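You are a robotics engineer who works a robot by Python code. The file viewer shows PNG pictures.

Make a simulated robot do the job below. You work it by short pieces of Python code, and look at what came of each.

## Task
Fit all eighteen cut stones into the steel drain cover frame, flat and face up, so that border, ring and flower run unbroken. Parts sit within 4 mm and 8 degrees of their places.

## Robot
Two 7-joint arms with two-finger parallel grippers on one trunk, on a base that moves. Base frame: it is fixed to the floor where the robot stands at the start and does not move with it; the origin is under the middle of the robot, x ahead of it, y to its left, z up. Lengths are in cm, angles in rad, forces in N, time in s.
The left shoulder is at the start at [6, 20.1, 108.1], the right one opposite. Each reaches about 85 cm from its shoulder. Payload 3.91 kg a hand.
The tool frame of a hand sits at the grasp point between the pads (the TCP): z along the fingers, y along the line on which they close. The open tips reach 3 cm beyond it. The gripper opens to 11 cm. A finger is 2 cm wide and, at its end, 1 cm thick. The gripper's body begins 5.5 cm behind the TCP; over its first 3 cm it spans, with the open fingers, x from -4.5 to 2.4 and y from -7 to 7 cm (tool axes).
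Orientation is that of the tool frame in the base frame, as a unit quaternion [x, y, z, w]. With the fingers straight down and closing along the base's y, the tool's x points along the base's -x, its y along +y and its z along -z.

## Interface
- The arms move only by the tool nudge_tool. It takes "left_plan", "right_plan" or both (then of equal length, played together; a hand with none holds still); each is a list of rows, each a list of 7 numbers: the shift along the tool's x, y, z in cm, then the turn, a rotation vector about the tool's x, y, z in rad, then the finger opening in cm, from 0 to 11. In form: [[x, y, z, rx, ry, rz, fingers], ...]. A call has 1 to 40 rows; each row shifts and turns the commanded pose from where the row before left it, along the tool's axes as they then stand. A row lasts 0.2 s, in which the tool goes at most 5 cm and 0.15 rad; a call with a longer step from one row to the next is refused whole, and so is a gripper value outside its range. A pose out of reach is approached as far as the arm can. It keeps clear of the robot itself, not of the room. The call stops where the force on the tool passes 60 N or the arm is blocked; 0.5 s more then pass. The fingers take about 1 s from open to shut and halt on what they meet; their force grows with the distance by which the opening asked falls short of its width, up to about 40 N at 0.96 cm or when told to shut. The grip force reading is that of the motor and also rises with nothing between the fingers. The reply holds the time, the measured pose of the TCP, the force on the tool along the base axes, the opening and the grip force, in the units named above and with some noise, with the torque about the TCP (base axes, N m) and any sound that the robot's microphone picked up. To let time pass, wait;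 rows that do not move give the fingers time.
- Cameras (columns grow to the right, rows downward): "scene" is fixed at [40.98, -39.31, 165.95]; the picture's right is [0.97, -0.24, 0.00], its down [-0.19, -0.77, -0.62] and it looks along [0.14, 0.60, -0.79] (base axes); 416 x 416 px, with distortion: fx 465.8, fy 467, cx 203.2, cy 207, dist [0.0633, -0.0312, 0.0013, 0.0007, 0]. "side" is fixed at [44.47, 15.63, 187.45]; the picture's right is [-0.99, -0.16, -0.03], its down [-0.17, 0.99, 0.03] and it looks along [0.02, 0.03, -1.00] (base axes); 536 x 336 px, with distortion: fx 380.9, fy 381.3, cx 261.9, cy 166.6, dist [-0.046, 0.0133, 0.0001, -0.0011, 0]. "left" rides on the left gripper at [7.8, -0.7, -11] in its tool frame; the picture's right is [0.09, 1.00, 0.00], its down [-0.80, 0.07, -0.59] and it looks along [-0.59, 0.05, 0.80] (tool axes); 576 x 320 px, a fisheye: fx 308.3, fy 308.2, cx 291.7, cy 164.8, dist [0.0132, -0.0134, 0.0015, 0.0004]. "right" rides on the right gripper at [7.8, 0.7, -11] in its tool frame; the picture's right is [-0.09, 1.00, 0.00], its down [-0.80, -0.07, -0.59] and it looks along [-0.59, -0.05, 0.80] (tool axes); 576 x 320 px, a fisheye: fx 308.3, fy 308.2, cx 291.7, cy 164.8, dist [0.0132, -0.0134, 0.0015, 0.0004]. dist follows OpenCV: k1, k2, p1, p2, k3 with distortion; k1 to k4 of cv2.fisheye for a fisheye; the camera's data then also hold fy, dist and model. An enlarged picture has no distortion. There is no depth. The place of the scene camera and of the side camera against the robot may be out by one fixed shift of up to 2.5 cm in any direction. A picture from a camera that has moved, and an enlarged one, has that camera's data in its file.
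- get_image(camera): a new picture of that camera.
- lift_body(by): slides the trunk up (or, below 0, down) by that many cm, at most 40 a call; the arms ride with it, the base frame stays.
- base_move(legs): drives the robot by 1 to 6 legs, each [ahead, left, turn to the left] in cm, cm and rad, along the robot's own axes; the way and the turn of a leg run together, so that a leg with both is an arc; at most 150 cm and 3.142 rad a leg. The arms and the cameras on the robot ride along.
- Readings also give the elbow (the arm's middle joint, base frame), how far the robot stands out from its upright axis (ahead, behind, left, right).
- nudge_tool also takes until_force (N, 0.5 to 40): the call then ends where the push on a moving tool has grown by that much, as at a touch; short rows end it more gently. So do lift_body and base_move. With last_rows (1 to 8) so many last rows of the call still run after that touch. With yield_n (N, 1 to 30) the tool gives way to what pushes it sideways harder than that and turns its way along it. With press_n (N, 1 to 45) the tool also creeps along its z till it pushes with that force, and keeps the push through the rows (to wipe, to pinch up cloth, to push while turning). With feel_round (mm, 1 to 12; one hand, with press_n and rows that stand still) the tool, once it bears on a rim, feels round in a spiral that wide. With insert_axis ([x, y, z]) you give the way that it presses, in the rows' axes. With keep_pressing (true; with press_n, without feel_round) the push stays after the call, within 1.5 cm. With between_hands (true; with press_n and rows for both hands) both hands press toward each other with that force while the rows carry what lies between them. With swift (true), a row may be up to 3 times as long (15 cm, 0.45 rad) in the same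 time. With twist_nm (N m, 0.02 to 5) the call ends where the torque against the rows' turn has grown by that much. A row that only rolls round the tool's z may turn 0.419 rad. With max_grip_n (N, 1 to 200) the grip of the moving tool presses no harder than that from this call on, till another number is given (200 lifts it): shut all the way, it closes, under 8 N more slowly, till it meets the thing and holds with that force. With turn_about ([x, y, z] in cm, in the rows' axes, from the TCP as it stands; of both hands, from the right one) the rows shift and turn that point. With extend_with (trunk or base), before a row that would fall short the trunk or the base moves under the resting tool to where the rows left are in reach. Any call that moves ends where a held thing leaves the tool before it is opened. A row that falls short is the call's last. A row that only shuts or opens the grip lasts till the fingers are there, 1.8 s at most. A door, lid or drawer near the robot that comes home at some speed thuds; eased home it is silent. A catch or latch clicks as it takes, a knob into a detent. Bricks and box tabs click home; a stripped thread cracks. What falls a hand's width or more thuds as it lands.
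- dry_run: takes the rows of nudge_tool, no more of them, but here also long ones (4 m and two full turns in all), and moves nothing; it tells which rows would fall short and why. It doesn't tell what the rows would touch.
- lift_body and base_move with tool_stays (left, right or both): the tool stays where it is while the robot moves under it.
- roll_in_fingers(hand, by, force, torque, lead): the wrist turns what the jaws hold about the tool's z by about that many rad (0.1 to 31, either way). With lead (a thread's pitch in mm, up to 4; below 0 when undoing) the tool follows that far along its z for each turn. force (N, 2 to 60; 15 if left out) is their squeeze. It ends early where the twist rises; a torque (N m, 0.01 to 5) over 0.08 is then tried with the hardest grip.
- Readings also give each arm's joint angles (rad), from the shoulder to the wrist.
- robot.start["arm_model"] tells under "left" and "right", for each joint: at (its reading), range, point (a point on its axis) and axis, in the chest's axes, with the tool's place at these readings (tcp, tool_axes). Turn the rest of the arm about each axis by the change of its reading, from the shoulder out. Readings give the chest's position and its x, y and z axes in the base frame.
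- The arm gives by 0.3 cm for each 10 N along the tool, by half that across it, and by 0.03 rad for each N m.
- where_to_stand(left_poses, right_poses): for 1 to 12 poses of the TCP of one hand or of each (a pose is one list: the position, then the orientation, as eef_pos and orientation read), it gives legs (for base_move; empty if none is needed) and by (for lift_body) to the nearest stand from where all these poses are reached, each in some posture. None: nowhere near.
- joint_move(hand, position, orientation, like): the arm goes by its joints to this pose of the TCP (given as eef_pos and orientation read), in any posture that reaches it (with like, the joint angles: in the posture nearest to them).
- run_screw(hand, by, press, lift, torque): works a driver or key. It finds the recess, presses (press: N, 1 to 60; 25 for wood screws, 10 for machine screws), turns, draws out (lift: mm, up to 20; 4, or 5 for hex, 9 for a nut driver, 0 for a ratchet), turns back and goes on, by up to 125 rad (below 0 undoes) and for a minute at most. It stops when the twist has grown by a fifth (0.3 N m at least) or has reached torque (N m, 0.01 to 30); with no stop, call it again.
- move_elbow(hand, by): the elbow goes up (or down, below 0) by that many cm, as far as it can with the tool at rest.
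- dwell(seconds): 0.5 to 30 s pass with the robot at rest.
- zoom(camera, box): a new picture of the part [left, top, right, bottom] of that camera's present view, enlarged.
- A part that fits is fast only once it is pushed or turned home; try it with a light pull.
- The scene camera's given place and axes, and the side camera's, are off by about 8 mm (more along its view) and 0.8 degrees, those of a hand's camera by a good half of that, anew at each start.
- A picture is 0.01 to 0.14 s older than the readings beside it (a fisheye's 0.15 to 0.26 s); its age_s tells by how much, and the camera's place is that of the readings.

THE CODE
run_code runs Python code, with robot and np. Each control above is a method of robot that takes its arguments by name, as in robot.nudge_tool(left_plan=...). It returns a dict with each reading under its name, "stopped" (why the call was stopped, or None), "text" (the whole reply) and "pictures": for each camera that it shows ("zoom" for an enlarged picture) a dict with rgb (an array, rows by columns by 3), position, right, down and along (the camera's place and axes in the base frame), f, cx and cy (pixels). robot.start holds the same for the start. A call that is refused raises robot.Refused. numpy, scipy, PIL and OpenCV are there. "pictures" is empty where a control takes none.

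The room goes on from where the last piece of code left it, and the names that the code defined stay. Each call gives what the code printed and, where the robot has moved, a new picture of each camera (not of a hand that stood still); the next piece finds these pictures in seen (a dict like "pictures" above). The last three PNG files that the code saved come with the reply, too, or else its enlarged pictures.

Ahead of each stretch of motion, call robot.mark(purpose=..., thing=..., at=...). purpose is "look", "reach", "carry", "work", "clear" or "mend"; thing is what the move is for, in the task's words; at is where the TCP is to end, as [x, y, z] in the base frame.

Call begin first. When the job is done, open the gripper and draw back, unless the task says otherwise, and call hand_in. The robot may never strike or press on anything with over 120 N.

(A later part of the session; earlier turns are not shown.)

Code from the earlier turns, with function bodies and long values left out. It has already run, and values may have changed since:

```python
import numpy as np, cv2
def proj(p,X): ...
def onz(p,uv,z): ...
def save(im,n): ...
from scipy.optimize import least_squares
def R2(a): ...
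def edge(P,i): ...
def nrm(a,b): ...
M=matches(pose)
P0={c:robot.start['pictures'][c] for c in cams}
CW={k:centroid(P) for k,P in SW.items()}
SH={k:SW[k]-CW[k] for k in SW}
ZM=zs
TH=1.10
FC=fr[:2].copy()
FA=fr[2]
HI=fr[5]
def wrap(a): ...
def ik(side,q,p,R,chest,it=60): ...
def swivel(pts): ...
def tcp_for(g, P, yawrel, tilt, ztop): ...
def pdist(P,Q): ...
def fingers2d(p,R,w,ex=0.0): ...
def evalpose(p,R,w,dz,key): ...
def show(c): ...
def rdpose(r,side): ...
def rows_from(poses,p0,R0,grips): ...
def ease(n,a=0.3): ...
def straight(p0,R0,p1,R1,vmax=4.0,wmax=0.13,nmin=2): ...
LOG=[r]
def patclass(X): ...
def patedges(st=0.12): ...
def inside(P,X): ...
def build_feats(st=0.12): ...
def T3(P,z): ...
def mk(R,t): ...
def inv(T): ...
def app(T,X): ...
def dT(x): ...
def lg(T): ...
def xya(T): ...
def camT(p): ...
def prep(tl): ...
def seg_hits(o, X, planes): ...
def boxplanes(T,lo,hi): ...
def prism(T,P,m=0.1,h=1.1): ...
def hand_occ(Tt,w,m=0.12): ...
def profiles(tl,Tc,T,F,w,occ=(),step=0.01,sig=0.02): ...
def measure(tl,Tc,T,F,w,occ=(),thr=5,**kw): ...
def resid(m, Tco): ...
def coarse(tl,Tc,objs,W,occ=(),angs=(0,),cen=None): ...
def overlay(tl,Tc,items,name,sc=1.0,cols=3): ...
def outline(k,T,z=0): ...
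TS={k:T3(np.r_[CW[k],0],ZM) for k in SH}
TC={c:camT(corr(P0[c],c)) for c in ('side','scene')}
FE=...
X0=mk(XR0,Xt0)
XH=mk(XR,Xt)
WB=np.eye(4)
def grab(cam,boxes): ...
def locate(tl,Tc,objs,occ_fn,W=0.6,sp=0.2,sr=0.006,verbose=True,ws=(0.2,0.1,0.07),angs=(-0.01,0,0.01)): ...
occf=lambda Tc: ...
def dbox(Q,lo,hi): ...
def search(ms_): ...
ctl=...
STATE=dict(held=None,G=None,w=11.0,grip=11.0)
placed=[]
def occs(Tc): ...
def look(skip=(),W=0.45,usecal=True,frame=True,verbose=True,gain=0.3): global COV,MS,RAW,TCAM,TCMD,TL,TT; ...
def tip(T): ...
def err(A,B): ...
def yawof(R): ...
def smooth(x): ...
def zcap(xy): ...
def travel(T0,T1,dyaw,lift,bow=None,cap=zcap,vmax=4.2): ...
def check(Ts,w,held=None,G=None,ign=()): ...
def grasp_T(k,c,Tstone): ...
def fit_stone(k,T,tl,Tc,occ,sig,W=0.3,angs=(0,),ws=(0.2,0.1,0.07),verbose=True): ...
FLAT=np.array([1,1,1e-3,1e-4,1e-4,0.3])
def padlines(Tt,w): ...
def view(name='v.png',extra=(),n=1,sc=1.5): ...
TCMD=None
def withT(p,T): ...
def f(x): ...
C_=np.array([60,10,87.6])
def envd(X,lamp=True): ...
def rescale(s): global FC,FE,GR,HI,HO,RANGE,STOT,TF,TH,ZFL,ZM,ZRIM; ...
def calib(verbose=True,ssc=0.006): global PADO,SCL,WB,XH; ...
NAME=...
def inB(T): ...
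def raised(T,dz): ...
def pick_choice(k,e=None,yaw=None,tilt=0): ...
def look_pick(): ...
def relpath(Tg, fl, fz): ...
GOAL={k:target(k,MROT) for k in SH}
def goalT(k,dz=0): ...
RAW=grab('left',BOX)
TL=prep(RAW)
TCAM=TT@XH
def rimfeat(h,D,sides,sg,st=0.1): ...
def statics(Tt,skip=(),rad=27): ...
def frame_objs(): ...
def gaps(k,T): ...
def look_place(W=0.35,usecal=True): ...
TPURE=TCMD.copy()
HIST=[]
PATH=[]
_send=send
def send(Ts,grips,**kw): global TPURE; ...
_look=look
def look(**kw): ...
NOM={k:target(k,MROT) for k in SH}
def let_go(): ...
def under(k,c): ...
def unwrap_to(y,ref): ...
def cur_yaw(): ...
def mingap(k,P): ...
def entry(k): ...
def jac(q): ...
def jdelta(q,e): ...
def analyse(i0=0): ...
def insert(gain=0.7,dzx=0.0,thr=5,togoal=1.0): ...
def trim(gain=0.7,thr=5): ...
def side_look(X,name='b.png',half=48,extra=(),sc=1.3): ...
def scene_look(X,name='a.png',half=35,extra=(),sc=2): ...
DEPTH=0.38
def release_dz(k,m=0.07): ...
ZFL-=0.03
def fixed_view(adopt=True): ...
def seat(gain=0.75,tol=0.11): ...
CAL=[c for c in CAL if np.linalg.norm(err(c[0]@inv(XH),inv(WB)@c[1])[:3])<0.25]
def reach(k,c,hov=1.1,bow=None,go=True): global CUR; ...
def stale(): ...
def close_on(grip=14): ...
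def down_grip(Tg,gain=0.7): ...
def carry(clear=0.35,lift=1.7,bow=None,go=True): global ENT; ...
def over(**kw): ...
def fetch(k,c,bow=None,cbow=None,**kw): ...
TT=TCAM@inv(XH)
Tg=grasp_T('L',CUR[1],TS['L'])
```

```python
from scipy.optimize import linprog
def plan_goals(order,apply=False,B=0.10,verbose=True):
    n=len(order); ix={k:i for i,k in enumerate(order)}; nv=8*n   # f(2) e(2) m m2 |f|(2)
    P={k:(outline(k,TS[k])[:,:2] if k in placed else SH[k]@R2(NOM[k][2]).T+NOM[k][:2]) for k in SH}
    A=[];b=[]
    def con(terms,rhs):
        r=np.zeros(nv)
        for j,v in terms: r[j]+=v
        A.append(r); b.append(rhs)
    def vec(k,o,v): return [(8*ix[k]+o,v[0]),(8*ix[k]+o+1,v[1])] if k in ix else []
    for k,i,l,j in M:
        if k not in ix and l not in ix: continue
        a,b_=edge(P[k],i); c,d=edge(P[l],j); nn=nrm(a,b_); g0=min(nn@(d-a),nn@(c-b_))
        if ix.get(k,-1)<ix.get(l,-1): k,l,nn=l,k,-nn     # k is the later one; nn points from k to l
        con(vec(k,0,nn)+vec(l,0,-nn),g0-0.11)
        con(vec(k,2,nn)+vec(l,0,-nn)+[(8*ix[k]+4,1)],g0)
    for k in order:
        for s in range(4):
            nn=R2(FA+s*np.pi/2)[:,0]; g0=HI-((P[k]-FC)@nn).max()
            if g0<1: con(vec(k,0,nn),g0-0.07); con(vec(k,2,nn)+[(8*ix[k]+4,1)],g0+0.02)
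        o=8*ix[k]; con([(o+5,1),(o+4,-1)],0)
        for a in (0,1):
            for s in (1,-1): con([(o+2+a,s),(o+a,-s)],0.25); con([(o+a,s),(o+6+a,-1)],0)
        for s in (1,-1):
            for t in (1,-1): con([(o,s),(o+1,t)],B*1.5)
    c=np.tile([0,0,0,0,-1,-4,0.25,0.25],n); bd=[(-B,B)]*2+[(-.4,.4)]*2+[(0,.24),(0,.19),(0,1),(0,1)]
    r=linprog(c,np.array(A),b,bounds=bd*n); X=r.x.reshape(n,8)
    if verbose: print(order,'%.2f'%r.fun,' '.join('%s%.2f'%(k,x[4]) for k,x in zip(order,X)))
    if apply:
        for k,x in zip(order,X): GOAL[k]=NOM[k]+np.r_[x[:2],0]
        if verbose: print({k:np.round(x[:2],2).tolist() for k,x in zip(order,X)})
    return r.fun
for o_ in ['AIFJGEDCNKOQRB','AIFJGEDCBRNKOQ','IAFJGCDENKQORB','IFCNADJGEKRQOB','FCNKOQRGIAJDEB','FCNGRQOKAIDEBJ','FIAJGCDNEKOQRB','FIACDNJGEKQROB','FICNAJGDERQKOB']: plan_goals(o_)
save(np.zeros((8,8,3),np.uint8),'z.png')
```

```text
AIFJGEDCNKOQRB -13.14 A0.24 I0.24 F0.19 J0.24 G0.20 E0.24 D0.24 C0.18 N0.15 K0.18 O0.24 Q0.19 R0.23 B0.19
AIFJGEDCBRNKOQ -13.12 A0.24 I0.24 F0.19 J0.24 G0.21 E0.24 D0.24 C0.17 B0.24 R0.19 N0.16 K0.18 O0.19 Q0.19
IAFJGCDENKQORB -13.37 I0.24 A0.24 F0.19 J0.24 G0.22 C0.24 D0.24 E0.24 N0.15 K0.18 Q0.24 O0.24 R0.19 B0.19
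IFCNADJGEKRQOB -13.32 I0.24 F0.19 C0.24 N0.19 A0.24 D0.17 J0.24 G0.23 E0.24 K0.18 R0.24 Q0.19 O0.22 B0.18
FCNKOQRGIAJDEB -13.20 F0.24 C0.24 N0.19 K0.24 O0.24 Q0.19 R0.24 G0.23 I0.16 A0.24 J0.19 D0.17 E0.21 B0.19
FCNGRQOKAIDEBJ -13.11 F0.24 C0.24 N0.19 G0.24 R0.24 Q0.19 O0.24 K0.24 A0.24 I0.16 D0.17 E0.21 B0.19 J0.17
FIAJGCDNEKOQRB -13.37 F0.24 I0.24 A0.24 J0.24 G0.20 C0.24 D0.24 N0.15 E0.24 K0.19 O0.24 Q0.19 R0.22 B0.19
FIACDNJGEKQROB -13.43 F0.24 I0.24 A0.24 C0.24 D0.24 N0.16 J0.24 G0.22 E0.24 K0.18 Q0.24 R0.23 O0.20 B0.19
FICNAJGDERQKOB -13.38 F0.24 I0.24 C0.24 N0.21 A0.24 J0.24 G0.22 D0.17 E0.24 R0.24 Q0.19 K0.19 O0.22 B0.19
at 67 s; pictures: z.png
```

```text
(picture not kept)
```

```python
rng=np.random.default_rng(0)
def okord(o): return o.index('G')<o.index('F') and o.index('A')<o.index('B') and (o.index('A')<o.index('J') or o.index('A')<o.index('I')) and o[-1] in 'BJI' and o.index('E')<11
cur='GIFCNAJDERQKOB'; fc=plan_goals(cur)
for it in range(500):
    o_=list(cur); x=o_.pop(rng.integers(14)); o_.insert(rng.integers(14),x); o_=''.join(o_)
    if not okord(o_): continue
    f_=plan_goals(o_,verbose=False)
    if f_<fc-0.002: cur,fc=o_,f_
ORDER=cur; plan_goals(ORDER,apply=True)
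def wedge(k,i,j,yaw,tilt=0,back=0.35):
    # close along the bisector of two nearly parallel edges, the pads' wide-end corner just past the centroid
    n=nrm(*edge(SH[k],i))-nrm(*edge(SH[k],j)); phi=np.arctan2(n[1],n[0]); Rg=R2(phi-np.pi/2); P=SH[k]@Rg
    (a,b),(c,d)=edge(P,i),edge(P,j); yi=lambda x:a[1]+(b[1]-a[1])*(x-a[0])/(b[0]-a[0]); yj=lambda x:c[1]+(d[1]-c[1])*(x-c[0])/(d[0]-c[0])
    sg=np.sign((yi(1)-yj(1))-(yi(-1)-yj(-1))); xw=sg*back; s_=xw-sg
    lo=max(min(a[0],b[0]),min(c[0],d[0])); hi=min(max(a[0],b[0]),max(c[0],d[0])); assert lo+0.3<xw<hi-0.3
    g=dict(k=k,e=i,phi=phi,s=s_,q=0.7,w=yi(xw)-yj(xw),c=Rg@[s_,(yi(xw)+yj(xw))/2],typ='w')
    yr=min((wrap(phi-np.pi/2+f*np.pi) for f in (0,1)),key=lambda y:abs(wrap(y-np.radians(yaw))))
    return dict(g=g,yr=yr,tl=np.radians(tilt))
def clearance(k,c,gone):
    T=grasp_T(k,c,TS[k]); return min([(round(pdist(F,outline(l,TS[l])[:,:2]),2),l) for F in fingers2d(T[:3,3],T[:3,:3],c['g']['w']+0.9,0.1) for l in SH if l!=k and l not in gone and l not in placed]+[(9,'-')])
CHO=dict(G=pick_choice('G',3,93),I=pick_choice('I',4,83),F=wedge('F',1,3,20),C=wedge('C',1,3,90,back=0.6),N=pick_choice('N',0,104,4),A=pick_choice('A',5,56,11),J=pick_choice('J',0,92),
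 D=pick_choice('D',1,-62),E=wedge('E',0,2,108,7,back=0.45),R=pick_choice('R',0,-63),Q=pick_choice('Q',2,-65),K=pick_choice('K',1,-3),O=wedge('O',0,3,-80),B=pick_choice('B',1,98))
for i,k in enumerate(ORDER):
    c=CHO[k]; p,R=tcp_for(c['g'],np.r_[CW[k],0],c['yr'],c['tl'],ZM); a=evalpose(p,R,c['g']['w']+1,1.5,k)
    p,R=tcp_for(c['g'],GOAL[k],c['yr'],c['tl'],ZFL+TH); b=evalpose(p,R,c['g']['w']+1,1.9,(k,1))
    print(k,show(dict(c,a=a,b=b,blk='')),clearance(k,c,ORDER[:i]),'q4 %.2f'%a['q'][3],'under',under(k,c))
save(np.zeros((8,8,3),np.uint8),'z.png')
```

```text
GIFCNAJDERQKOB -13.18 G0.24 I0.24 F0.19 C0.24 N0.19 A0.24 J0.17 D0.17 E0.24 R0.24 Q0.19 K0.19 O0.22 B0.18
GFIQCNDAJKEROB -13.53 G0.24 F0.24 I0.23 Q0.24 C0.24 N0.22 D0.24 A0.24 J0.19 K0.24 E0.21 R0.19 O0.19 B0.19
{'G': [-0.02, 0.06], 'F': [0.04, -0.05], 'I': [0.03, -0.0], 'Q': [-0.05, -0.0], 'C': [0.1, -0.0], 'N': [-0.05, -0.01], 'D': [-0.0, -0.08], 'A': [0.02, -0.06], 'J': [0.02, -0.0], 'K': [-0.06, -0.05], 'E': [-0.0, -0.01], 'R': [0.02, 0.06], 'O': [-0.04, -0.0], 'B': [-0.0, -0.0]}
G e3v q0.78 w4.9 tilt  0 yaw   93>   3 q7 1.4>0.6 wall13.1 sh 1.9>5.3 dr16.9 blk  (np.float64(1.42), 'C') q4 1.10 under #BJ
F e1w q0.70 w3.8 tilt  0 yaw   21>   0 q7 -0.1>0.8 wall5.2 sh 1.9>3.7 dr5.3 blk  (np.float64(0.29), 'E') q4 0.93 under #I
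I e4v q0.87 w5.1 tilt  0 yaw   83> -77 q7 1.6>-0.6 wall17.4 sh 1.9>3.8 dr8.7 blk  (np.float64(3.8), 'D') q4 1.20 under CDH
Q e2v q0.73 w4.0 tilt  0 yaw  -65>  17 q7 -1.1>1.0 wall13.2 sh 12.3>13.2 dr18.3 blk  (np.float64(1.98), 'K') q4 1.72 under #O
C e1w q0.70 w4.7 tilt  0 yaw   91>  85 q7 1.3>2.4 wall15.4 sh 1.3>7.8 dr6.2 blk  (np.float64(3.11), 'B') q4 0.70 under FN
N e0v q0.79 w5.8 tilt  4 yaw  104> -87 q7 1.2>-0.6 wall2.5 sh 13.2>12.2 dr8.8 blk  (np.float64(2.1), 'O') q4 1.51 under #CD
D e1v q0.91 w5.7 tilt  0 yaw  -62> -90 q7 -1.1>-0.7 wall19.0 sh 1.2>8.1 dr9.3 blk  (9, '-') q4 0.78 under ACIKN
A e5v q0.93 w4.9 tilt 11 yaw   56>-148 q7 0.5>-2.0 wall2.4 sh 1.9>2.9 dr10.8 blk  (np.float64(1.56), 'B') q4 0.66 under BIJ
J e0v q0.90 w5.5 tilt  0 yaw   92> -82 q7 1.1>-0.8 wall4.8 sh 5.8>3.5 dr14.7 blk  (np.float64(1.97), 'O') q4 1.28 under ABMP
K e1v q0.64 w5.2 tilt  0 yaw   -3> -87 q7 -0.2>-0.6 wall13.8 sh 5.6>12.2 dr10.7 blk  (np.float64(6.71), 'O') q4 1.43 under #DE
E e0w q0.70 w3.8 tilt  7 yaw  108>  97 q7 1.3>2.5 wall2.5 sh 2.2>8.2 dr9.1 blk  (np.float64(6.87), 'B') q4 0.92 under AK
R e0v q0.85 w4.8 tilt  0 yaw  -63>   3 q7 -0.9>0.7 wall13.2 sh 12.2>9.0 dr17.5 blk  (9, '-') q4 1.74 under #BO
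O e0w q0.70 w4.4 tilt  0 yaw  -79>  14 q7 -1.8>1.0 wall1.8 sh 13.0>12.5 dr14.5 blk  (9, '-') q4 1.57 under #KQ
B e1v q0.89 w4.6 tilt  0 yaw   98>   0 q7 1.3>0.7 wall8.7 sh 1.4>7.1 dr13.8 blk  (9, '-') q4 0.39 under EGR
at 67 s; pictures: z.png
```

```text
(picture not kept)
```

```python
def rest(): return ''.join(k for k in ORDER if k not in placed)
def fetch(k,c=None,bow=None,cbow=None,hov=1.0,**kw):
    c=c or CHO[k]
    reach(k,c,bow=bow,hov=hov); Tg=look_pick(); fixed_view(); calib(False)
    globals()['TT']=TCAM@inv(XH)
    plan_goals(rest(),apply=True,verbose=False)
    down_grip(Tg); over(bow=cbow,**kw)
fetch('G'); view(sc=0.8)
```

```text
check wall 13.1 shelf 2.0 drawer 5.0 jlim 0.17 ikerr -0.01 stones 1.00 G q_end [0.13, 0.34, -0.1, 1.09, -0.31, 1.63, 1.36]
Traceback (most recent call last):
  File "code69", line 9, in <module>
    fetch('G'); view(sc=0.8)
    ~~~~~^^^^^
  File "code69", line 5, in fetch
    reach(k,c,bow=bow,hov=hov); Tg=look_pick(); fixed_view(); calib(False)
    ~~~~~^^^^^^^^^^^^^^^^^^^^^
  File "code64", line 11, in reach
    assert res[0]>0.8 and res[1]>0.9 and res[2]>1 and res[3]>0.05 and res[4]>-0.1 and low[0]>0.4 and n<=40
           ^^^^^^^^^^^^^^^^^^^^^^^^^^^^^^^^^^^^^^^^^^^^^^^^^^^^^^^^^^^^^^^^^^^^^^^^^^^^^^^^^^^^^^^^^^^^^^^
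AssertionError
at 67 s; pictures: none, as the robot has not moved
```

```python
src=ctl[ctl.index('def travel'):ctl.index('def check')]
src=src.replace("/0.75)); out=[]","/0.75)); out=[]; ea=0.25\n    if n>33: ea=max(0.08,1-0.75*n/33); n=33").replace("ease(n,0.25)","ease(n,ea)")
exec(src)
fetch('G'); view(sc=0.8)
```

```text
check wall 13.1 shelf 2.0 drawer 5.0 jlim 0.17 ikerr -0.01 stones 1.00 G q_end [0.13, 0.34, -0.1, 1.09, -0.31, 1.63, 1.36]
 t=75.4 rows=38 w=5.82 gf=0.1 F= [-0.2, -0.3, -0.1] q [0.12, 0.34, -0.12, 1.1, -0.3, 1.63, 1.36] chest z 79.91 
locate n=1067/1129 mad=0.008 coarse [-0.06 -0.03  0.  ] sd [0.009 0.013 0.005]
 vision-reading [0.044, 0.066, -0.112, -0.001, -0.001, -0.0]  vision-cmd [-0.191, 0.02, -0.043, -0.004, 0.003, 0.001]
  stone G n=224/226 mad=0.004 d= [-0.004, 0.003, 0.0, 0.0, 0.0, -0.001] sd [0.002, 0.004, 0.001, 0.0, 0.0, 0.001]
 to grasp [0.186, -0.018, -1.337, 0.004, -0.003, -0.002]
 overhead changes {'H': [0.0, 0.05, 0.37]}
 t=76.5 rows=5 w=5.82 gf=0.0 F= [-0.4, -0.3, -0.9] q [0.12, 0.33, -0.12, 1.15, -0.3, 1.57, 1.37] chest z 79.91 
 at grasp [0.077, 0.179, 0.009, -0.003, 0.006, -0.001]
 t=78.0 rows=1 w=4.84 gf=11.7 F= [0.2, -0.6, 1.8] q [0.12, 0.33, -0.12, 1.15, -0.3, 1.57, 1.37] chest z 79.92 
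  stone G n=197/200 mad=0.004 d= [-0.073, -0.063, -0.003, 0.001, 0.004, -0.009] sd [0.003, 0.01, 0.016, 0.003, 0.005, 0.002]
 depth 0.322  stone w 4.89
 entry offset [ 0.01 -0.15] gap 0.24 (at goal 0.09)
 check wall 13.5 shelf 1.7 drawer 16.8 jlim 0.38 ikerr -0.01 stones 0.35 M q_end [-0.26, 0.35, 0.28, 1.4, -0.39, 1.58, 0.62]
 yaw 93>3 rows 22
 t=82.5 rows=22 w=4.84 gf=11.5 F= [0.7, 0.5, -0.7] q [-0.22, 0.36, 0.33, 1.4, -0.4, 1.58, 0.63] chest z 79.96 
locate n=666/837 mad=0.010 coarse [ 0.1  -0.02  0.  ] sd [0.009 0.014 0.005]
 vision-reading [-0.041, 0.012, -0.021, 0.0, 0.004, -0.0]  vision-cmd [0.052, -0.004, -0.11, -0.004, 0.006, 0.006]
  stone G n=187/200 mad=0.003 d= [0.0, 0.0, -0.015, -0.003, -0.002, 0.0] sd [0.003, 0.01, 0.014, 0.003, 0.005, 0.002]
 off goal [0.06, -0.146, 0.359] above floor 1.343 tilt [0.009, 0.005] tip-top 1.047 gaps {'M': 0.2, 'left': 0.21}
off entry [0.051 0.004 0.359] dz 0.34 slip [-0.001  0.    -0.015 -0.003 -0.002  0.   ]
at 83 s; pictures: scene, left, side, v.png
```

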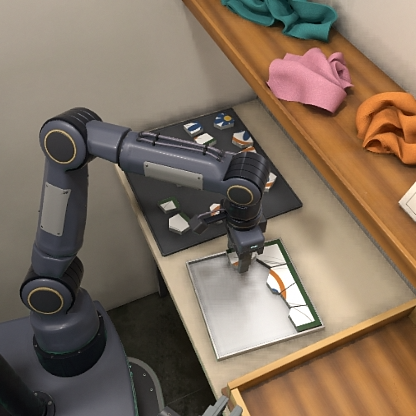

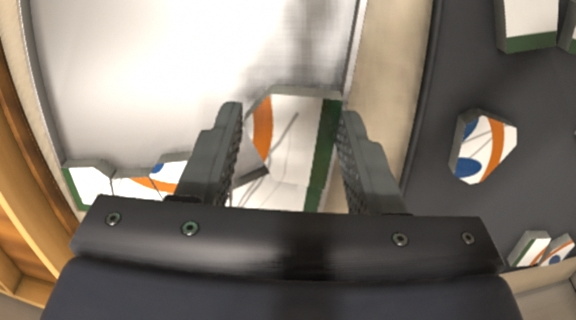

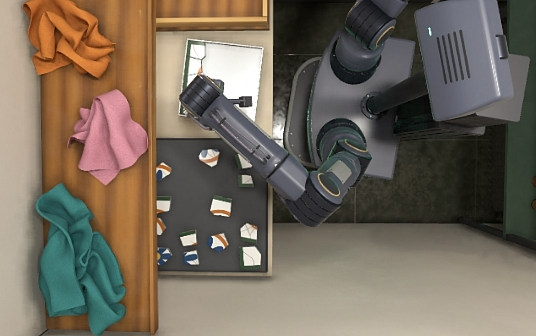

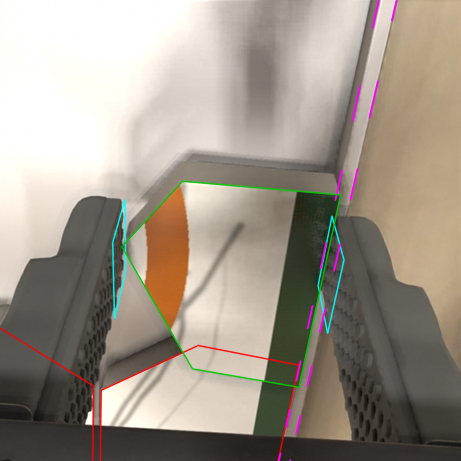

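```python
if seat(): fetch('F')
view(sc=0.8)
```

```text
t=84.0 rows=6 w=4.84 gf=12.1 F= [0.1, 0.2, -0.8] q [-0.22, 0.35, 0.32, 1.44, -0.41, 1.54, 0.64] chest z 79.96 
locate n=544/745 mad=0.011 coarse [0.08 0.14 0.  ] sd [0.011 0.013 0.006]
 vision-reading [-0.045, -0.151, -0.027, 0.001, 0.003, 0.002]  vision-cmd [0.167, -0.11, -0.014, 0.001, 0.001, 0.009]
  stone G n=190/200 mad=0.003 d= [0.004, 0.001, -0.006, 0.001, 0.0, -0.0] sd [0.003, 0.01, 0.014, 0.003, 0.005, 0.002]
 off goal [0.149, -0.099, 0.355] above floor 0.407 tilt [-0.001, -0.002] tip-top 0.103 gaps {'M': 0.11, 'left': 0.16}
 t=84.6 rows=2 w=4.84 gf=11.9 F= [0.4, -0.4, -1.6] q [-0.22, 0.35, 0.32, 1.44, -0.41, 1.54, 0.63] chest z 79.96 
locate n=538/738 mad=0.010 coarse [ 0.07 -0.05  0.  ] sd [0.011 0.013 0.006]
 vision-reading [-0.023, 0.024, -0.046, 0.001, 0.004, 0.001]  vision-cmd [0.07, -0.075, -0.053, 0.002, 0.001, 0.001]
  stone G n=192/200 mad=0.003 d= [-0.003, 0.0, -0.002, -0.003, -0.0, 0.001] sd [0.003, 0.01, 0.014, 0.003, 0.005, 0.002]
 off goal [0.013, -0.043, -0.148] above floor 0.321 tilt [0.002, -0.002] tip-top 0.019 gaps {'M': 0.26, 'left': 0.1}
 t=85.4 rows=1 w=5.44 gf=0.0 F= [-0.2, -0.4, 0.3] q [-0.22, 0.35, 0.32, 1.44, -0.41, 1.55, 0.62] chest z 79.96 
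locate n=625/837 mad=0.011 coarse [-0.05  0.13  0.  ] sd [0.01  0.013 0.006]
 vision-reading [0.077, -0.094, -0.077, 0.001, 0.003, 0.0]  vision-cmd [0.042, 0.032, -0.01, 0.002, 0.002, 0.001]
  stone G n=225/226 mad=0.002 d= [0.003, 0.092, 0.021, -0.002, 0.005, 0.001] sd [0.003, 0.011, 0.018, 0.003, 0.005, 0.001]
 SET G off goal [0.027, 0.052, -0.09] dz 0.021 tilt [0.002, -0.005] moved [0.014, 0.095, 0.001] {'M': 0.25, 'left': 0.02}
 check wall 5.2 shelf 2.0 drawer 17.7 jlim 0.32 ikerr -0.01 stones 1.00 E q_end [0.35, 0.4, 0.0, 0.92, -0.33, 1.68, -0.06]
 t=88.9 rows=17 w=4.72 gf=0.0 F= [-0.5, 0.4, -0.6] q [0.34, 0.4, -0.03, 0.93, -0.32, 1.68, -0.07] chest z 79.96 
locate n=693/694 mad=0.007 coarse [-0.06 -0.    0.  ] sd [0.009 0.021 0.008]
 vision-reading [0.008, 0.007, 0.073, -0.002, 0.001, 0.001]  vision-cmd [-0.129, 0.057, -0.114, -0.002, 0.002, -0.002]
  stone F n=160/160 mad=0.005 d= [0.004, -0.002, 0.0, 0.0, 0.0, -0.001] sd [0.003, 0.003, 0.001, 0.0, 0.0, 0.002]
 to grasp [0.133, -0.059, -1.266, 0.002, -0.002, 0.001]
 overhead changes {}
 t=90.0 rows=5 w=4.72 gf=0.1 F= [0.0, 0.5, -0.7] q [0.34, 0.4, -0.03, 0.97, -0.31, 1.64, -0.07] chest z 79.96 
 at grasp [-0.043, -0.002, -0.046, 0.0, -0.001, 0.001]
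 t=91.5 rows=1 w=3.69 gf=11.8 F= [0.1, -0.1, 1.3] q [0.35, 0.4, -0.03, 0.97, -0.31, 1.64, -0.07] chest z 79.96 
  stone F n=121/121 mad=0.004 d= [-0.002, -0.017, 0.014, -0.0, -0.001, -0.003] sd [0.01, 0.005, 0.02, 0.007, 0.005, 0.003]
 depth 0.297  stone w 3.79
 entry offset [-0.04  0.15] gap 0.24 (at goal 0.09)
 check wall 5.7 shelf 1.6 drawer 5.2 jlim 0.29 ikerr -0.01 stones 0.35 L q_end [-0.52, 0.75, 0.31, 0.96, -0.46, 1.7, 0.77]
 yaw 21>0 rows 24
 t=97.0 rows=24 w=3.68 gf=11.5 F= [0.1, -1.0, -0.8] q [-0.52, 0.75, 0.32, 0.97, -0.47, 1.7, 0.77] chest z 79.94 
locate n=1191/1399 mad=0.012 coarse [-0.02  0.04  0.  ] sd [0.015 0.015 0.014]
 vision-reading [0.023, -0.055, -0.019, 0.003, 0.001, 0.001]  vision-cmd [0.188, 0.094, -0.209, 0.004, -0.005, -0.002]
  stone F n=96/121 mad=0.004 d= [-0.0, -0.001, -0.006, -0.001, -0.001, -0.0] sd [0.009, 0.005, 0.017, 0.009, 0.009, 0.003]
 off goal [0.147, 0.241, -0.114] above floor 1.258 tilt [-0.006, -0.003] tip-top 0.970 gaps {'L': 0.04, 'right': 0.31}
off entry [ 0.186  0.093 -0.114] dz 0.33 slip [ 0.    -0.001 -0.006 -0.001 -0.001 -0.   ]
at 97 s; pictures: scene, left, side, v.png
```

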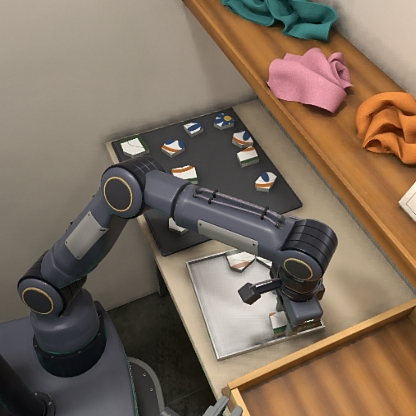

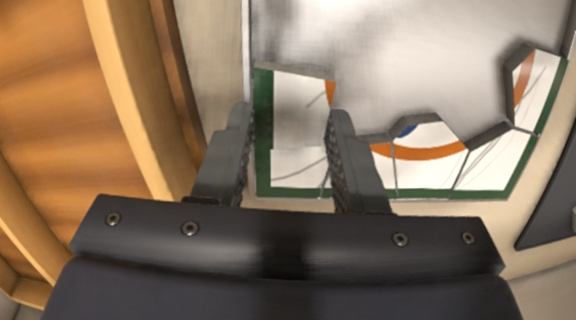

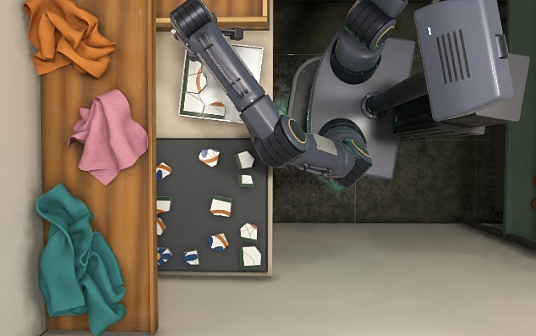

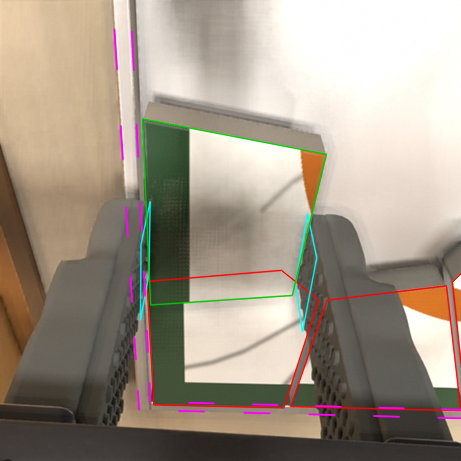

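```python
def fitA(verbose=False):
    Hs=[h for h in HIST[HSTART:] if abs(np.linalg.norm(err(h['TC']@inv(XH),inv(WB)@mk(*rdpose(h['r'],'left')[::-1]))[:3]))<0.35]
    Cn=mk(np.eye(3),C_); mkA=lambda x:Cn@dT(x)@inv(Cn); Tv=[h['TC']@inv(XH) for h in Hs]
    f=lambda x:np.concatenate([err(T,mkA(x)@h['pure'])/[.07,.07,.07,.004,.004,.004] for T,h in zip(Tv,Hs)])
    o=least_squares(f,np.zeros(6),loss='soft_l1'); E=o.fun.reshape(-1,6)*[.07,.07,.07,.004,.004,.004]
    if verbose:
        print('A',o.x,'res sd',E.std(0))
        for h,e,T in zip(Hs,E,Tv): print(h['n'],np.round(tip(T),1).tolist(),'yaw %4.0f'%np.degrees(yawof(T[:3,:3])),np.round(e[:3],2).tolist(),np.round(e[3:]*1e3).tolist())
    return mkA(o.x),E,Tv
HSTART=0; A_,E_,_=fitA(True)
save(np.zeros((8,8,3),np.uint8),'z.png')
```

```text
A [-0.025 -0.074  0.02  -0.004  0.001 -0.   ] res sd [0.071 0.087 0.062 0.002 0.003 0.003]
0 [66.2, 0.0, 87.0] yaw   22 [0.01, 0.16, 0.01] [4.0, -1.0, -1.0]
1 [66.2, 0.0, 87.0] yaw   22 [-0.04, 0.16, 0.04] [5.0, -2.0, -3.0]
2 [66.2, -0.0, 86.9] yaw   22 [-0.05, 0.14, 0.01] [5.0, -4.0, -2.0]
3 [56.6, 16.3, 88.6] yaw  131 [-0.01, 0.02, 0.0] [-3.0, -1.0, 1.0]
4 [56.7, 16.3, 87.0] yaw  131 [0.04, -0.1, 0.03] [1.0, -1.0, -2.0]
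5 [56.8, 16.4, 86.9] yaw  131 [0.12, -0.04, -0.09] [3.0, 2.0, -3.0]
6 [66.7, 6.6, 88.4] yaw  -51 [0.13, -0.01, 0.05] [-1.0, -2.0, 4.0]
7 [66.5, 6.6, 87.5] yaw  -51 [-0.0, -0.04, 0.12] [-2.0, -1.0, 1.0]
8 [66.5, 6.6, 87.5] yaw  -51 [-0.08, -0.05, 0.16] [-3.0, 0.0, -1.0]
9 [66.6, 6.6, 87.5] yaw  -51 [-0.05, -0.04, 0.01] [-0.0, 0.0, 0.0]
10 [66.7, 6.6, 87.4] yaw  -51 [0.08, -0.03, -0.07] [-1.0, -5.0, 1.0]
11 [63.1, 26.3, 88.7] yaw    5 [0.03, 0.09, 0.05] [1.0, 2.0, 1.0]
12 [63.1, 26.3, 87.2] yaw    5 [0.03, 0.15, 0.04] [-1.0, -3.0, 3.0]
13 [63.1, 26.3, 87.1] yaw    5 [0.06, 0.15, -0.06] [-1.0, 0.0, 3.0]
14 [67.5, -3.4, 88.4] yaw  -87 [0.01, -0.02, -0.02] [-2.0, -2.0, 4.0]
15 [67.7, -3.3, 87.7] yaw  -87 [-0.0, -0.03, -0.02] [-1.0, -3.0, 5.0]
16 [67.7, -3.3, 87.7] yaw  -87 [-0.01, -0.03, -0.04] [0.0, -1.0, -4.0]
18 [56.4, 24.6, 87.1] yaw  -31 [0.16, 0.05, 0.02] [-2.0, 1.0, -4.0]
20 [56.3, 24.3, 87.2] yaw  -31 [0.03, 0.01, 0.04] [-1.0, -2.0, -2.0]
21 [67.7, -9.5, 88.5] yaw -127 [0.03, -0.05, 0.01] [1.0, 2.0, -4.0]
22 [67.6, -9.4, 87.6] yaw -127 [-0.08, 0.15, 0.07] [5.0, 4.0, -6.0]
23 [67.7, -9.5, 87.5] yaw -127 [-0.07, 0.11, -0.03] [-2.0, -0.0, -8.0]
24 [67.7, -9.6, 87.5] yaw -127 [-0.04, 0.03, -0.01] [2.0, 1.0, -3.0]
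25 [62.5, 34.5, 88.5] yaw   93 [-0.03, 0.08, 0.02] [-3.0, 5.0, -4.0]
26 [62.6, 34.3, 87.2] yaw   93 [-0.05, -0.11, 0.01] [1.0, -3.0, -3.0]
27 [62.6, 34.3, 87.3] yaw   93 [-0.07, -0.13, 0.08] [1.0, -1.0, -3.0]
28 [59.3, 5.6, 88.6] yaw    4 [-0.03, -0.02, -0.06] [-3.0, 5.0, 2.0]
29 [59.4, 5.7, 87.6] yaw    4 [0.1, -0.13, 0.0] [-0.0, 2.0, 7.0]
30 [59.2, 5.7, 87.5] yaw    3 [0.05, -0.13, -0.04] [2.0, 2.0, 2.0]
31 [59.2, 5.8, 87.6] yaw    3 [0.05, -0.05, -0.01] [2.0, 4.0, 2.0]
32 [62.0, 42.0, 88.5] yaw   20 [-0.17, -0.01, -0.11] [-2.0, 4.0, -1.0]
33 [62.2, 41.9, 87.3] yaw   20 [-0.09, -0.02, -0.06] [-1.0, 4.0, -1.0]
34 [62.2, 41.9, 87.3] yaw   20 [-0.08, -0.01, -0.01] [-4.0, -1.0, -1.0]
35 [64.1, -9.4, 88.5] yaw    0 [0.1, 0.06, -0.17] [3.0, -2.0, -2.0]
at 97 s; pictures: z.png
```

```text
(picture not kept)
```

```python
def look(**kw):
    global TCMD
    kw['gain']=0; T=_look(**kw); HIST.append(dict(n=len(PATH),TT=T.copy(),TC=TCAM.copy(),pure=TPURE.copy(),r=LOG[-1],sd=np.sqrt(np.diag(COV))))
    if len(HIST)-HSTART>=3: TCMD=fitA()[0]@TPURE
    else: TCMD=TCMD@dT(lg(inv(TCMD)@T)/(1+len(HIST)-HSTART))
    return T
def send(Ts,grips,**kw):
    global TPURE,HSTART
    B=TPURE@inv(TCMD); r=_send(Ts,grips,**kw); PATH.append([B@T for T in Ts])
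    if r['stopped']: TPURE=TCMD.copy(); HSTART=len(HIST)
    else: TPURE=B@Ts[-1]
    return r
TCMD=A_@TPURE
if seat(0.8): fetch('I')
view(sc=0.8)
```

```text
t=98.4 rows=6 w=3.68 gf=10.7 F= [0.4, 0.0, -0.4] q [-0.51, 0.75, 0.32, 1.0, -0.47, 1.67, 0.78] chest z 79.94 
locate n=1023/1164 mad=0.012 coarse [-0.1  -0.22  0.  ] sd [0.015 0.016 0.015]
 vision-reading [0.029, 0.067, 0.084, 0.003, 0.001, 0.0]  vision-cmd [0.144, 0.087, -0.055, 0.005, -0.005, -0.003]
  stone F n=102/121 mad=0.004 d= [0.002, 0.001, -0.007, -0.001, 0.003, 0.0] sd [0.009, 0.005, 0.017, 0.008, 0.007, 0.003]
 off goal [0.083, 0.039, -0.077] above floor 0.427 tilt [-0.001, -0.004] tip-top 0.146 gaps {'L': 0.14, 'right': 0.11}
 t=99.0 rows=1 w=4.27 gf=0.0 F= [-0.7, -0.2, -0.7] q [-0.52, 0.75, 0.32, 0.99, -0.47, 1.67, 0.79] chest z 79.94 
locate n=1038/1180 mad=0.011 coarse [0.07 0.04 0.  ] sd [0.015 0.014 0.015]
 vision-reading [-0.042, 0.014, -0.087, 0.001, 0.001, -0.001]  vision-cmd [0.084, -0.013, -0.169, 0.006, -0.004, 0.006]
  stone F n=160/160 mad=0.004 d= [-0.05, -0.111, 0.008, 0.015, 0.011, 0.011] sd [0.011, 0.005, 0.023, 0.008, 0.005, 0.002]
 SET F off goal [0.039, -0.068, 0.408] dz 0.008 tilt [0.005, -0.018] moved [-0.043, -0.108, 0.008] {'L': 0.22, 'right': -0.02}
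 check wall 18.2 shelf 2.0 drawer 5.1 jlim 0.30 ikerr -0.01 stones 1.00 I q_end [-0.17, 0.39, -0.03, 1.19, -0.33, 1.61, 1.58]
 t=103.7 rows=19 w=6.08 gf=0.1 F= [-0.2, 0.1, 0.0] q [-0.17, 0.39, -0.02, 1.2, -0.34, 1.6, 1.6] chest z 79.97 
locate n=284/543 mad=0.006 coarse [ 0.09 -0.06  0.  ] sd [0.03  0.042 0.02 ]
 vision-reading [-0.086, 0.037, 0.002, -0.0, 0.001, -0.002]  vision-cmd [-0.17, 0.011, 0.017, 0.004, -0.005, 0.002]
  stone I not seen
 to grasp [0.17, -0.011, -1.397, -0.004, 0.005, -0.002]
 overhead changes {}
 t=104.9 rows=5 w=6.07 gf=0.1 F= [0.3, -0.6, 10.0] q [-0.16, 0.39, -0.02, 1.22, -0.33, 1.58, 1.59] chest z 79.98 
 at grasp [0.008, 0.126, -0.43, 0.004, -0.001, -0.002]
Traceback (most recent call last):
  File "code73", line 15, in <module>
    if seat(0.8): fetch('I')
                  ~~~~~^^^^^
  File "code69", line 8, in fetch
    down_grip(Tg); over(bow=cbow,**kw)
    ~~~~~~~~~^^^^
  File "code64", line 28, in down_grip
    assert -0.12<e[2]<0.2 and np.linalg.norm(e[:2])<0.25
           ^^^^^^^^^^^^^^^^^^^^^^^^^^^^^^^^^^^^^^^^^^^^^
AssertionError
at 105 s; pictures: scene, left, side, 469_zoom.png, 470_zoom.png, 471_zoom.png
```

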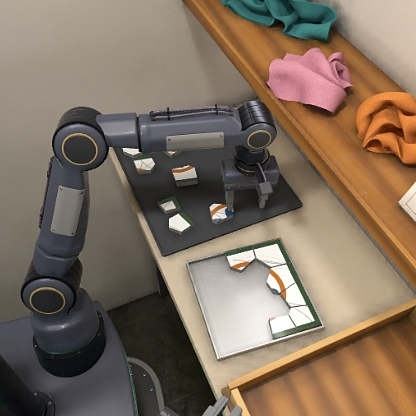

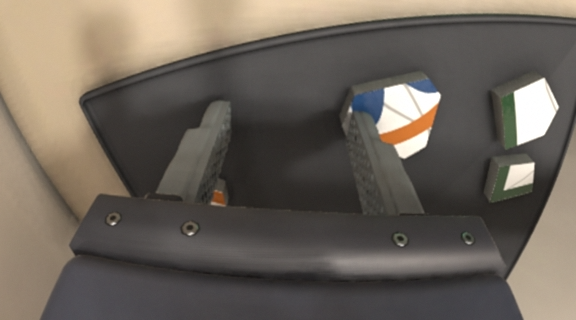

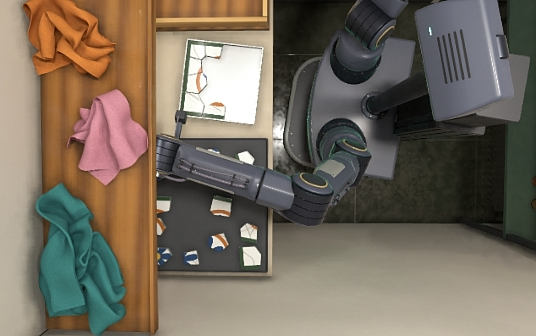

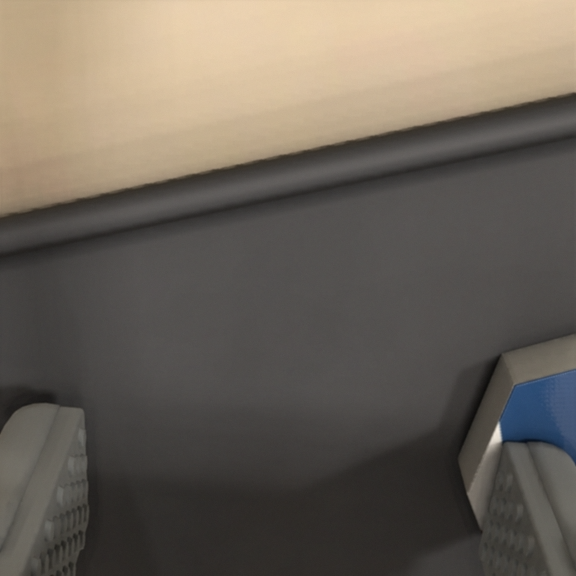

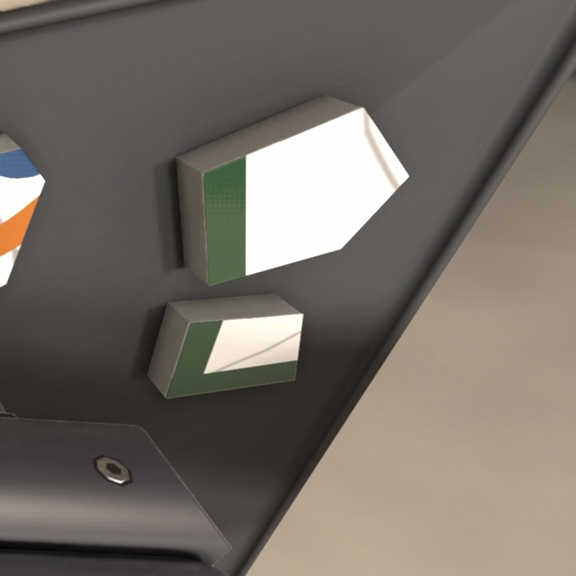

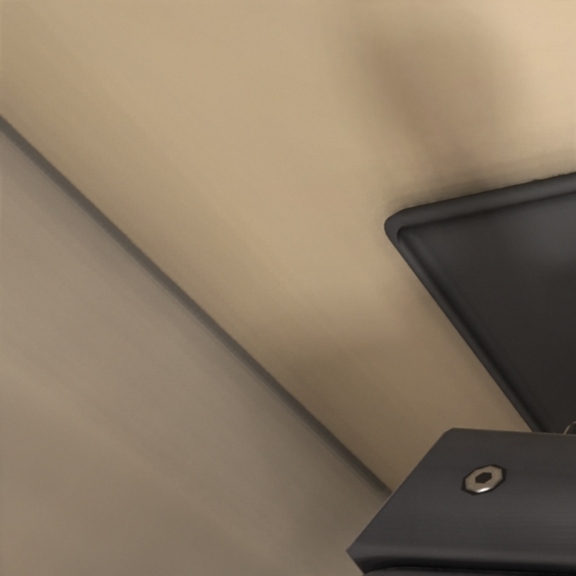

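```python
pl=withT(robot.get_image(camera='left')['pictures']['left'],TCAM); c0=onz(pl,[(395,112)],ZM)[0]; print(c0,CW['I'])
best=(0,None)
for a in np.arange(-np.pi,np.pi,0.1):
    T=T3([c0[0],c0[1],a],ZM); s,sc=coarse(TL,TCAM,[(T,FE['I'])],0.9,hand_occ(TT,STATE['w']))
    if sc>best[0]: best=(sc,T3([c0[0]+s[0],c0[1]+s[1],a],ZM))
TS['I'],info=fit_stone('I',best[1],TL,TCAM,hand_occ(TT,STATE['w']),FLAT,W=0.3,angs=np.arange(-.09,.1,.03)); print(best[0],xya(TS['I']))
def mat_check():
    out={}
    tls={'side':prep(grab('side',[(x,y,x+89,y+56) for x in (145,190) for y in (135,175,215)])),'scene':prep(grab('scene',[(x,y,x+80,y+80) for x in (120,170,220) for y in (100,160)]))}
    for k in SH:
        if k in placed or k==STATE['held']: continue
        fr_=[]
        for cam in tls:
            m=measure(tls[cam],TC[cam],TS[k],FE[k],0.1); fr_.append(round(float((np.abs(m['d'])<0.04).sum()/len(FE[k]['P'])),2))
        out[k]=fr_
    print(' share of edges found (overhead, scene)',out); return out
mat_check(); view(n=3)
```

```text
[59.577 18.217 87.59 ] [64.744 18.428]
  stone I n=144/145 mad=0.005 d= [0.018, 0.03, 0.0, -0.0, 0.0, -0.002] sd [0.004, 0.003, 0.001, 0.0, 0.0, 0.003]
17.777162870346604 [59.475 18.726  0.057]
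 share of edges found (overhead, scene) {'A': [0.65, 0.0], 'B': [0.36, 0.01], 'C': [0.64, 0.02], 'D': [0.13, 0.0], 'E': [1.0, 0.01], 'I': [0.18, 0.86], 'J': [1.0, 0.15], 'K': [0.82, 0.85], 'N': [1.0, 0.19], 'O': [1.0, 0.98], 'Q': [0.01, 0.83], 'R': [0.55, 1.0]}
at 105 s; pictures: v.png
```

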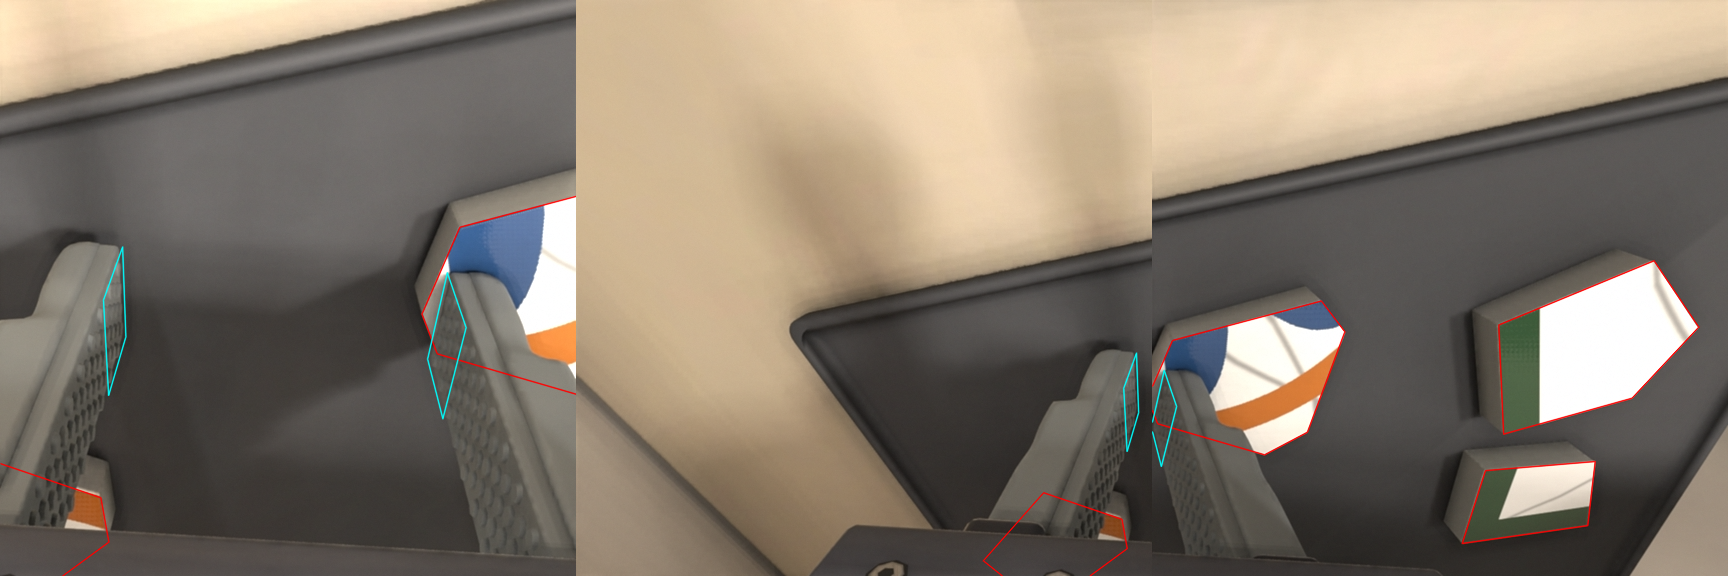

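```python
def look_pick():
    k,c=CUR; look(skip=(k,) if len(rest())>4 else ()); T,info=fit_stone(k,TS[k],TL,TCAM,occs(TCAM),FLAT,W=0.25,angs=(-.03,0,.03))
    assert info and info['n']>0.7*info['nvis'] and info['mad']<0.015,'stone not where expected'
    TS[k]=T; Tg=grasp_T(k,c,TS[k]); print(' to grasp',np.round(err(Tg,TT),3).tolist()); return Tg
def down_grip(Tg,gain=0.6):
    k,c=CUR; w=STATE['grip']; assert not stale(),'stale picture'
    Ts=relpath(Tg,np.array([.7,1,1,1,1])*gain,[.3,.7,1,1,1]); r=send(Ts,[w]*5,until_force=6); assert not r['stopped']
    look(W=0.2,verbose=False); e=err(Tg,TT); print(' at grasp',np.round(e,3).tolist())
    assert -0.15<e[2]<0.2 and np.linalg.norm(e[:2])<0.3
    close_on()
def precheck(k):
    fr_=[]
    for cam,(a,b) in (('side',(44,28)),('scene',(35,35))):
        uv=proj(withT(P0[cam],TC[cam]),TS[k][:3,3])[0].astype(int).tolist(); tl=prep(grab(cam,[(uv[0]-a,uv[1]-b,uv[0]+a,uv[1]+b)]))
        m=measure(tl,TC[cam],TS[k],FE[k],0.1); fr_.append(round(float((np.abs(m['d'])<0.04).sum()/len(FE[k]['P'])),2))
    print(' precheck',k,fr_); return max(fr_)
def fetch(k,c=None,bow=None,cbow=None,hov=1.0,force=False,**kw):
    c=c or CHO[k]; assert precheck(k)>0.3 or force,'stone not seen from the fixed cameras'
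    reach(k,c,bow=bow,hov=hov); Tg=look_pick(); fixed_view(); calib(False)
    globals()['TT']=TCAM@inv(XH)
    plan_goals(rest(),apply=True,verbose=False)
    down_grip(Tg); over(bow=cbow,**kw)
DEPTH=0.42; TIPX=0.12
k='I'; c=CHO['I']; CUR=(k,c); Tg=grasp_T(k,c,TS[k]); T1=raised(Tg,DEPTH+1.0)
Ts=travel(TCMD,T1,wrap(yawof(T1[:3,:3])-yawof(TCMD[:3,:3])),1.4,bow=(np.zeros(2),np.zeros(2)),cap=lambda xy:88.6); Ts+=[Ts[-1]]*2
check(Ts[3:],STATE['w']); robot.mark(purpose='mend',thing=NAME[k],at=inB(Tg)); send(Ts,[STATE['grip']]*len(Ts))
robot.mark(purpose='reach',thing=NAME[k],at=inB(Tg))
Tg=look_pick(); fixed_view(); plan_goals(rest(),apply=True); down_grip(Tg); over(); view(sc=0.8)
```

```text
check wall 16.0 shelf 2.1 drawer 25.0 jlim 0.39 ikerr -0.00 stones 1.00 I q_end [-0.19, 0.23, -0.02, 1.39, -0.34, 1.58, 1.67]
 t=106.9 rows=9 w=6.08 gf=0.1 F= [0.0, 0.6, 0.1] q [-0.18, 0.23, -0.03, 1.4, -0.34, 1.56, 1.66] chest z 80.08 
locate n=380/381 mad=0.007 coarse [-0.    0.03  0.  ] sd [0.028 0.03  0.007]
 vision-reading [-0.057, 0.015, -0.075, 0.0, -0.001, -0.0]  vision-cmd [0.135, 0.108, -0.189, -0.001, 0.001, -0.001]
  stone I n=233/233 mad=0.005 d= [-0.028, 0.125, 0.0, 0.0, -0.0, 0.01] sd [0.003, 0.002, 0.001, 0.0, 0.0, 0.002]
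 to grasp [-0.167, 0.019, -1.231, 0.001, -0.001, 0.01]
 overhead changes {}
IQCNDAJKEROB -11.62 I0.24 Q0.24 C0.24 N0.21 D0.24 A0.24 J0.20 K0.24 E0.21 R0.20 O0.19 B0.19
{'I': [0.06, -0.0], 'Q': [-0.05, -0.0], 'C': [0.09, -0.0], 'N': [-0.01, -0.0], 'D': [0.01, -0.06], 'A': [0.01, -0.02], 'J': [0.02, -0.0], 'K': [-0.06, -0.05], 'E': [-0.0, -0.01], 'R': [0.02, 0.06], 'O': [-0.04, -0.0], 'B': [-0.0, -0.0]}
 t=108.1 rows=5 w=6.08 gf=0.0 F= [0.1, -0.8, -0.4] q [-0.18, 0.23, -0.03, 1.44, -0.34, 1.52, 1.68] chest z 80.08 
 at grasp [0.009, 0.043, -0.13, 0.002, -0.004, 0.002]
 t=109.7 rows=1 w=5.07 gf=11.6 F= [0.8, 0.0, -1.1] q [-0.18, 0.23, -0.03, 1.44, -0.34, 1.52, 1.68] chest z 80.08 
  stone I n=209/209 mad=0.004 d= [0.084, -0.028, 0.054, 0.004, 0.001, 0.0] sd [0.004, 0.01, 0.018, 0.004, 0.005, 0.003]
 depth 0.315  stone w 5.14
 entry offset [-0.18 -0.04] gap 0.24 (at goal 0.12)
 check wall 16.2 shelf 3.8 drawer 8.4 jlim 0.28 ikerr -0.01 stones 0.35 H q_end [-0.36, 0.7, 0.51, 1.07, -0.56, 1.71, -0.54]
 yaw 87>-77 rows 34
 t=116.5 rows=34 w=5.07 gf=11.6 F= [0.6, -0.6, -1.0] q [-0.36, 0.69, 0.52, 1.07, -0.56, 1.71, -0.54] chest z 80.1 
locate n=1209/1295 mad=0.008 coarse [ 0.04 -0.14  0.  ] sd [0.015 0.017 0.006]
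 vision-reading [-0.016, 0.133, -0.02, 0.0, 0.003, -0.001]  vision-cmd [0.228, 0.016, -0.068, -0.003, -0.003, 0.001]
  stone I n=205/209 mad=0.006 d= [0.004, 0.003, -0.001, -0.007, 0.005, 0.004] sd [0.004, 0.009, 0.016, 0.004, 0.005, 0.003]
 off goal [0.048, -0.018, 0.271] above floor 1.406 tilt [-0.005, -0.006] tip-top 1.092 gaps {'P': 0.1, 'H': 0.08, 'L': 0.15, 'F': 0.27}
off entry [0.231 0.02  0.271] dz 0.50 slip [-0.005 -0.002 -0.001 -0.007  0.005  0.004]
at 117 s; pictures: scene, left, side, v.png
```

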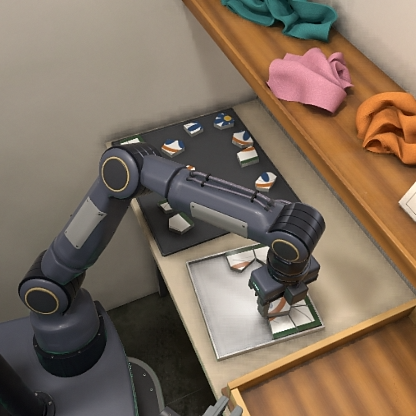

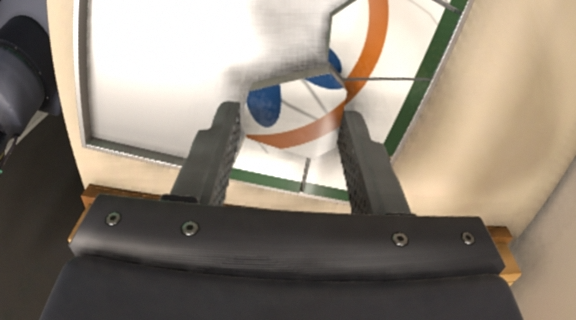

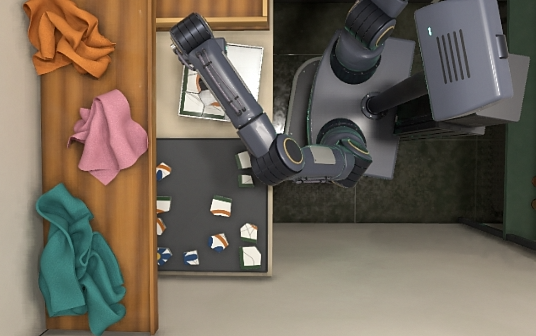

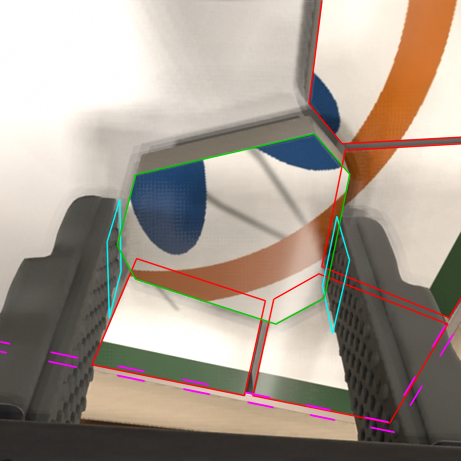

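```python
A_,E_,Tv=fitA()
for e,T in list(zip(E_,Tv))[-14:]: print(np.round(tip(T),1).tolist(),'yaw %4.0f'%np.degrees(yawof(T[:3,:3])),np.round(e[:3],2).tolist(),np.round(e[3:]*1e3).tolist())
save(np.zeros((8,8,3),np.uint8),'z.png')
```

```text
[59.2, 5.7, 87.6] yaw    3 [0.04, -0.14, -0.03] [1.0, 3.0, 1.0]
[59.2, 5.8, 87.6] yaw    3 [0.03, -0.05, -0.0] [1.0, 4.0, 2.0]
[62.0, 42.0, 88.5] yaw   20 [-0.17, -0.01, -0.1] [-2.0, 4.0, -1.0]
[62.1, 41.9, 87.3] yaw   20 [-0.09, -0.03, -0.06] [-2.0, 5.0, -2.0]
[62.2, 41.9, 87.3] yaw   20 [-0.08, -0.02, -0.01] [-4.0, -0.0, -2.0]
[64.0, -9.4, 88.5] yaw    0 [0.07, 0.06, -0.15] [2.0, -2.0, -2.0]
[64.0, -9.6, 87.7] yaw    0 [0.12, 0.08, -0.04] [5.0, -4.0, -3.0]
[63.9, -9.7, 87.6] yaw    1 [0.07, -0.02, -0.16] [6.0, -4.0, 6.0]
[64.9, 18.9, 88.6] yaw   83 [-0.17, 0.0, 0.02] [4.0, -5.0, 2.0]
[65.1, 18.8, 87.6] yaw   83 [-0.12, -0.12, 0.45] [-1.0, -2.0, 4.0]
[59.9, 19.3, 88.4] yaw   86 [0.12, 0.1, -0.18] [-1.0, 1.0, -1.0]
[59.8, 19.3, 87.3] yaw   87 [0.05, 0.06, -0.05] [-2.0, 5.0, 2.0]
[59.8, 19.2, 87.3] yaw   87 [0.12, 0.02, -0.02] [-3.0, -0.0, 2.0]
[63.3, -6.0, 88.6] yaw  -77 [0.22, 0.02, -0.07] [-3.0, -3.0, 0.0]
at 117 s; pictures: z.png
```

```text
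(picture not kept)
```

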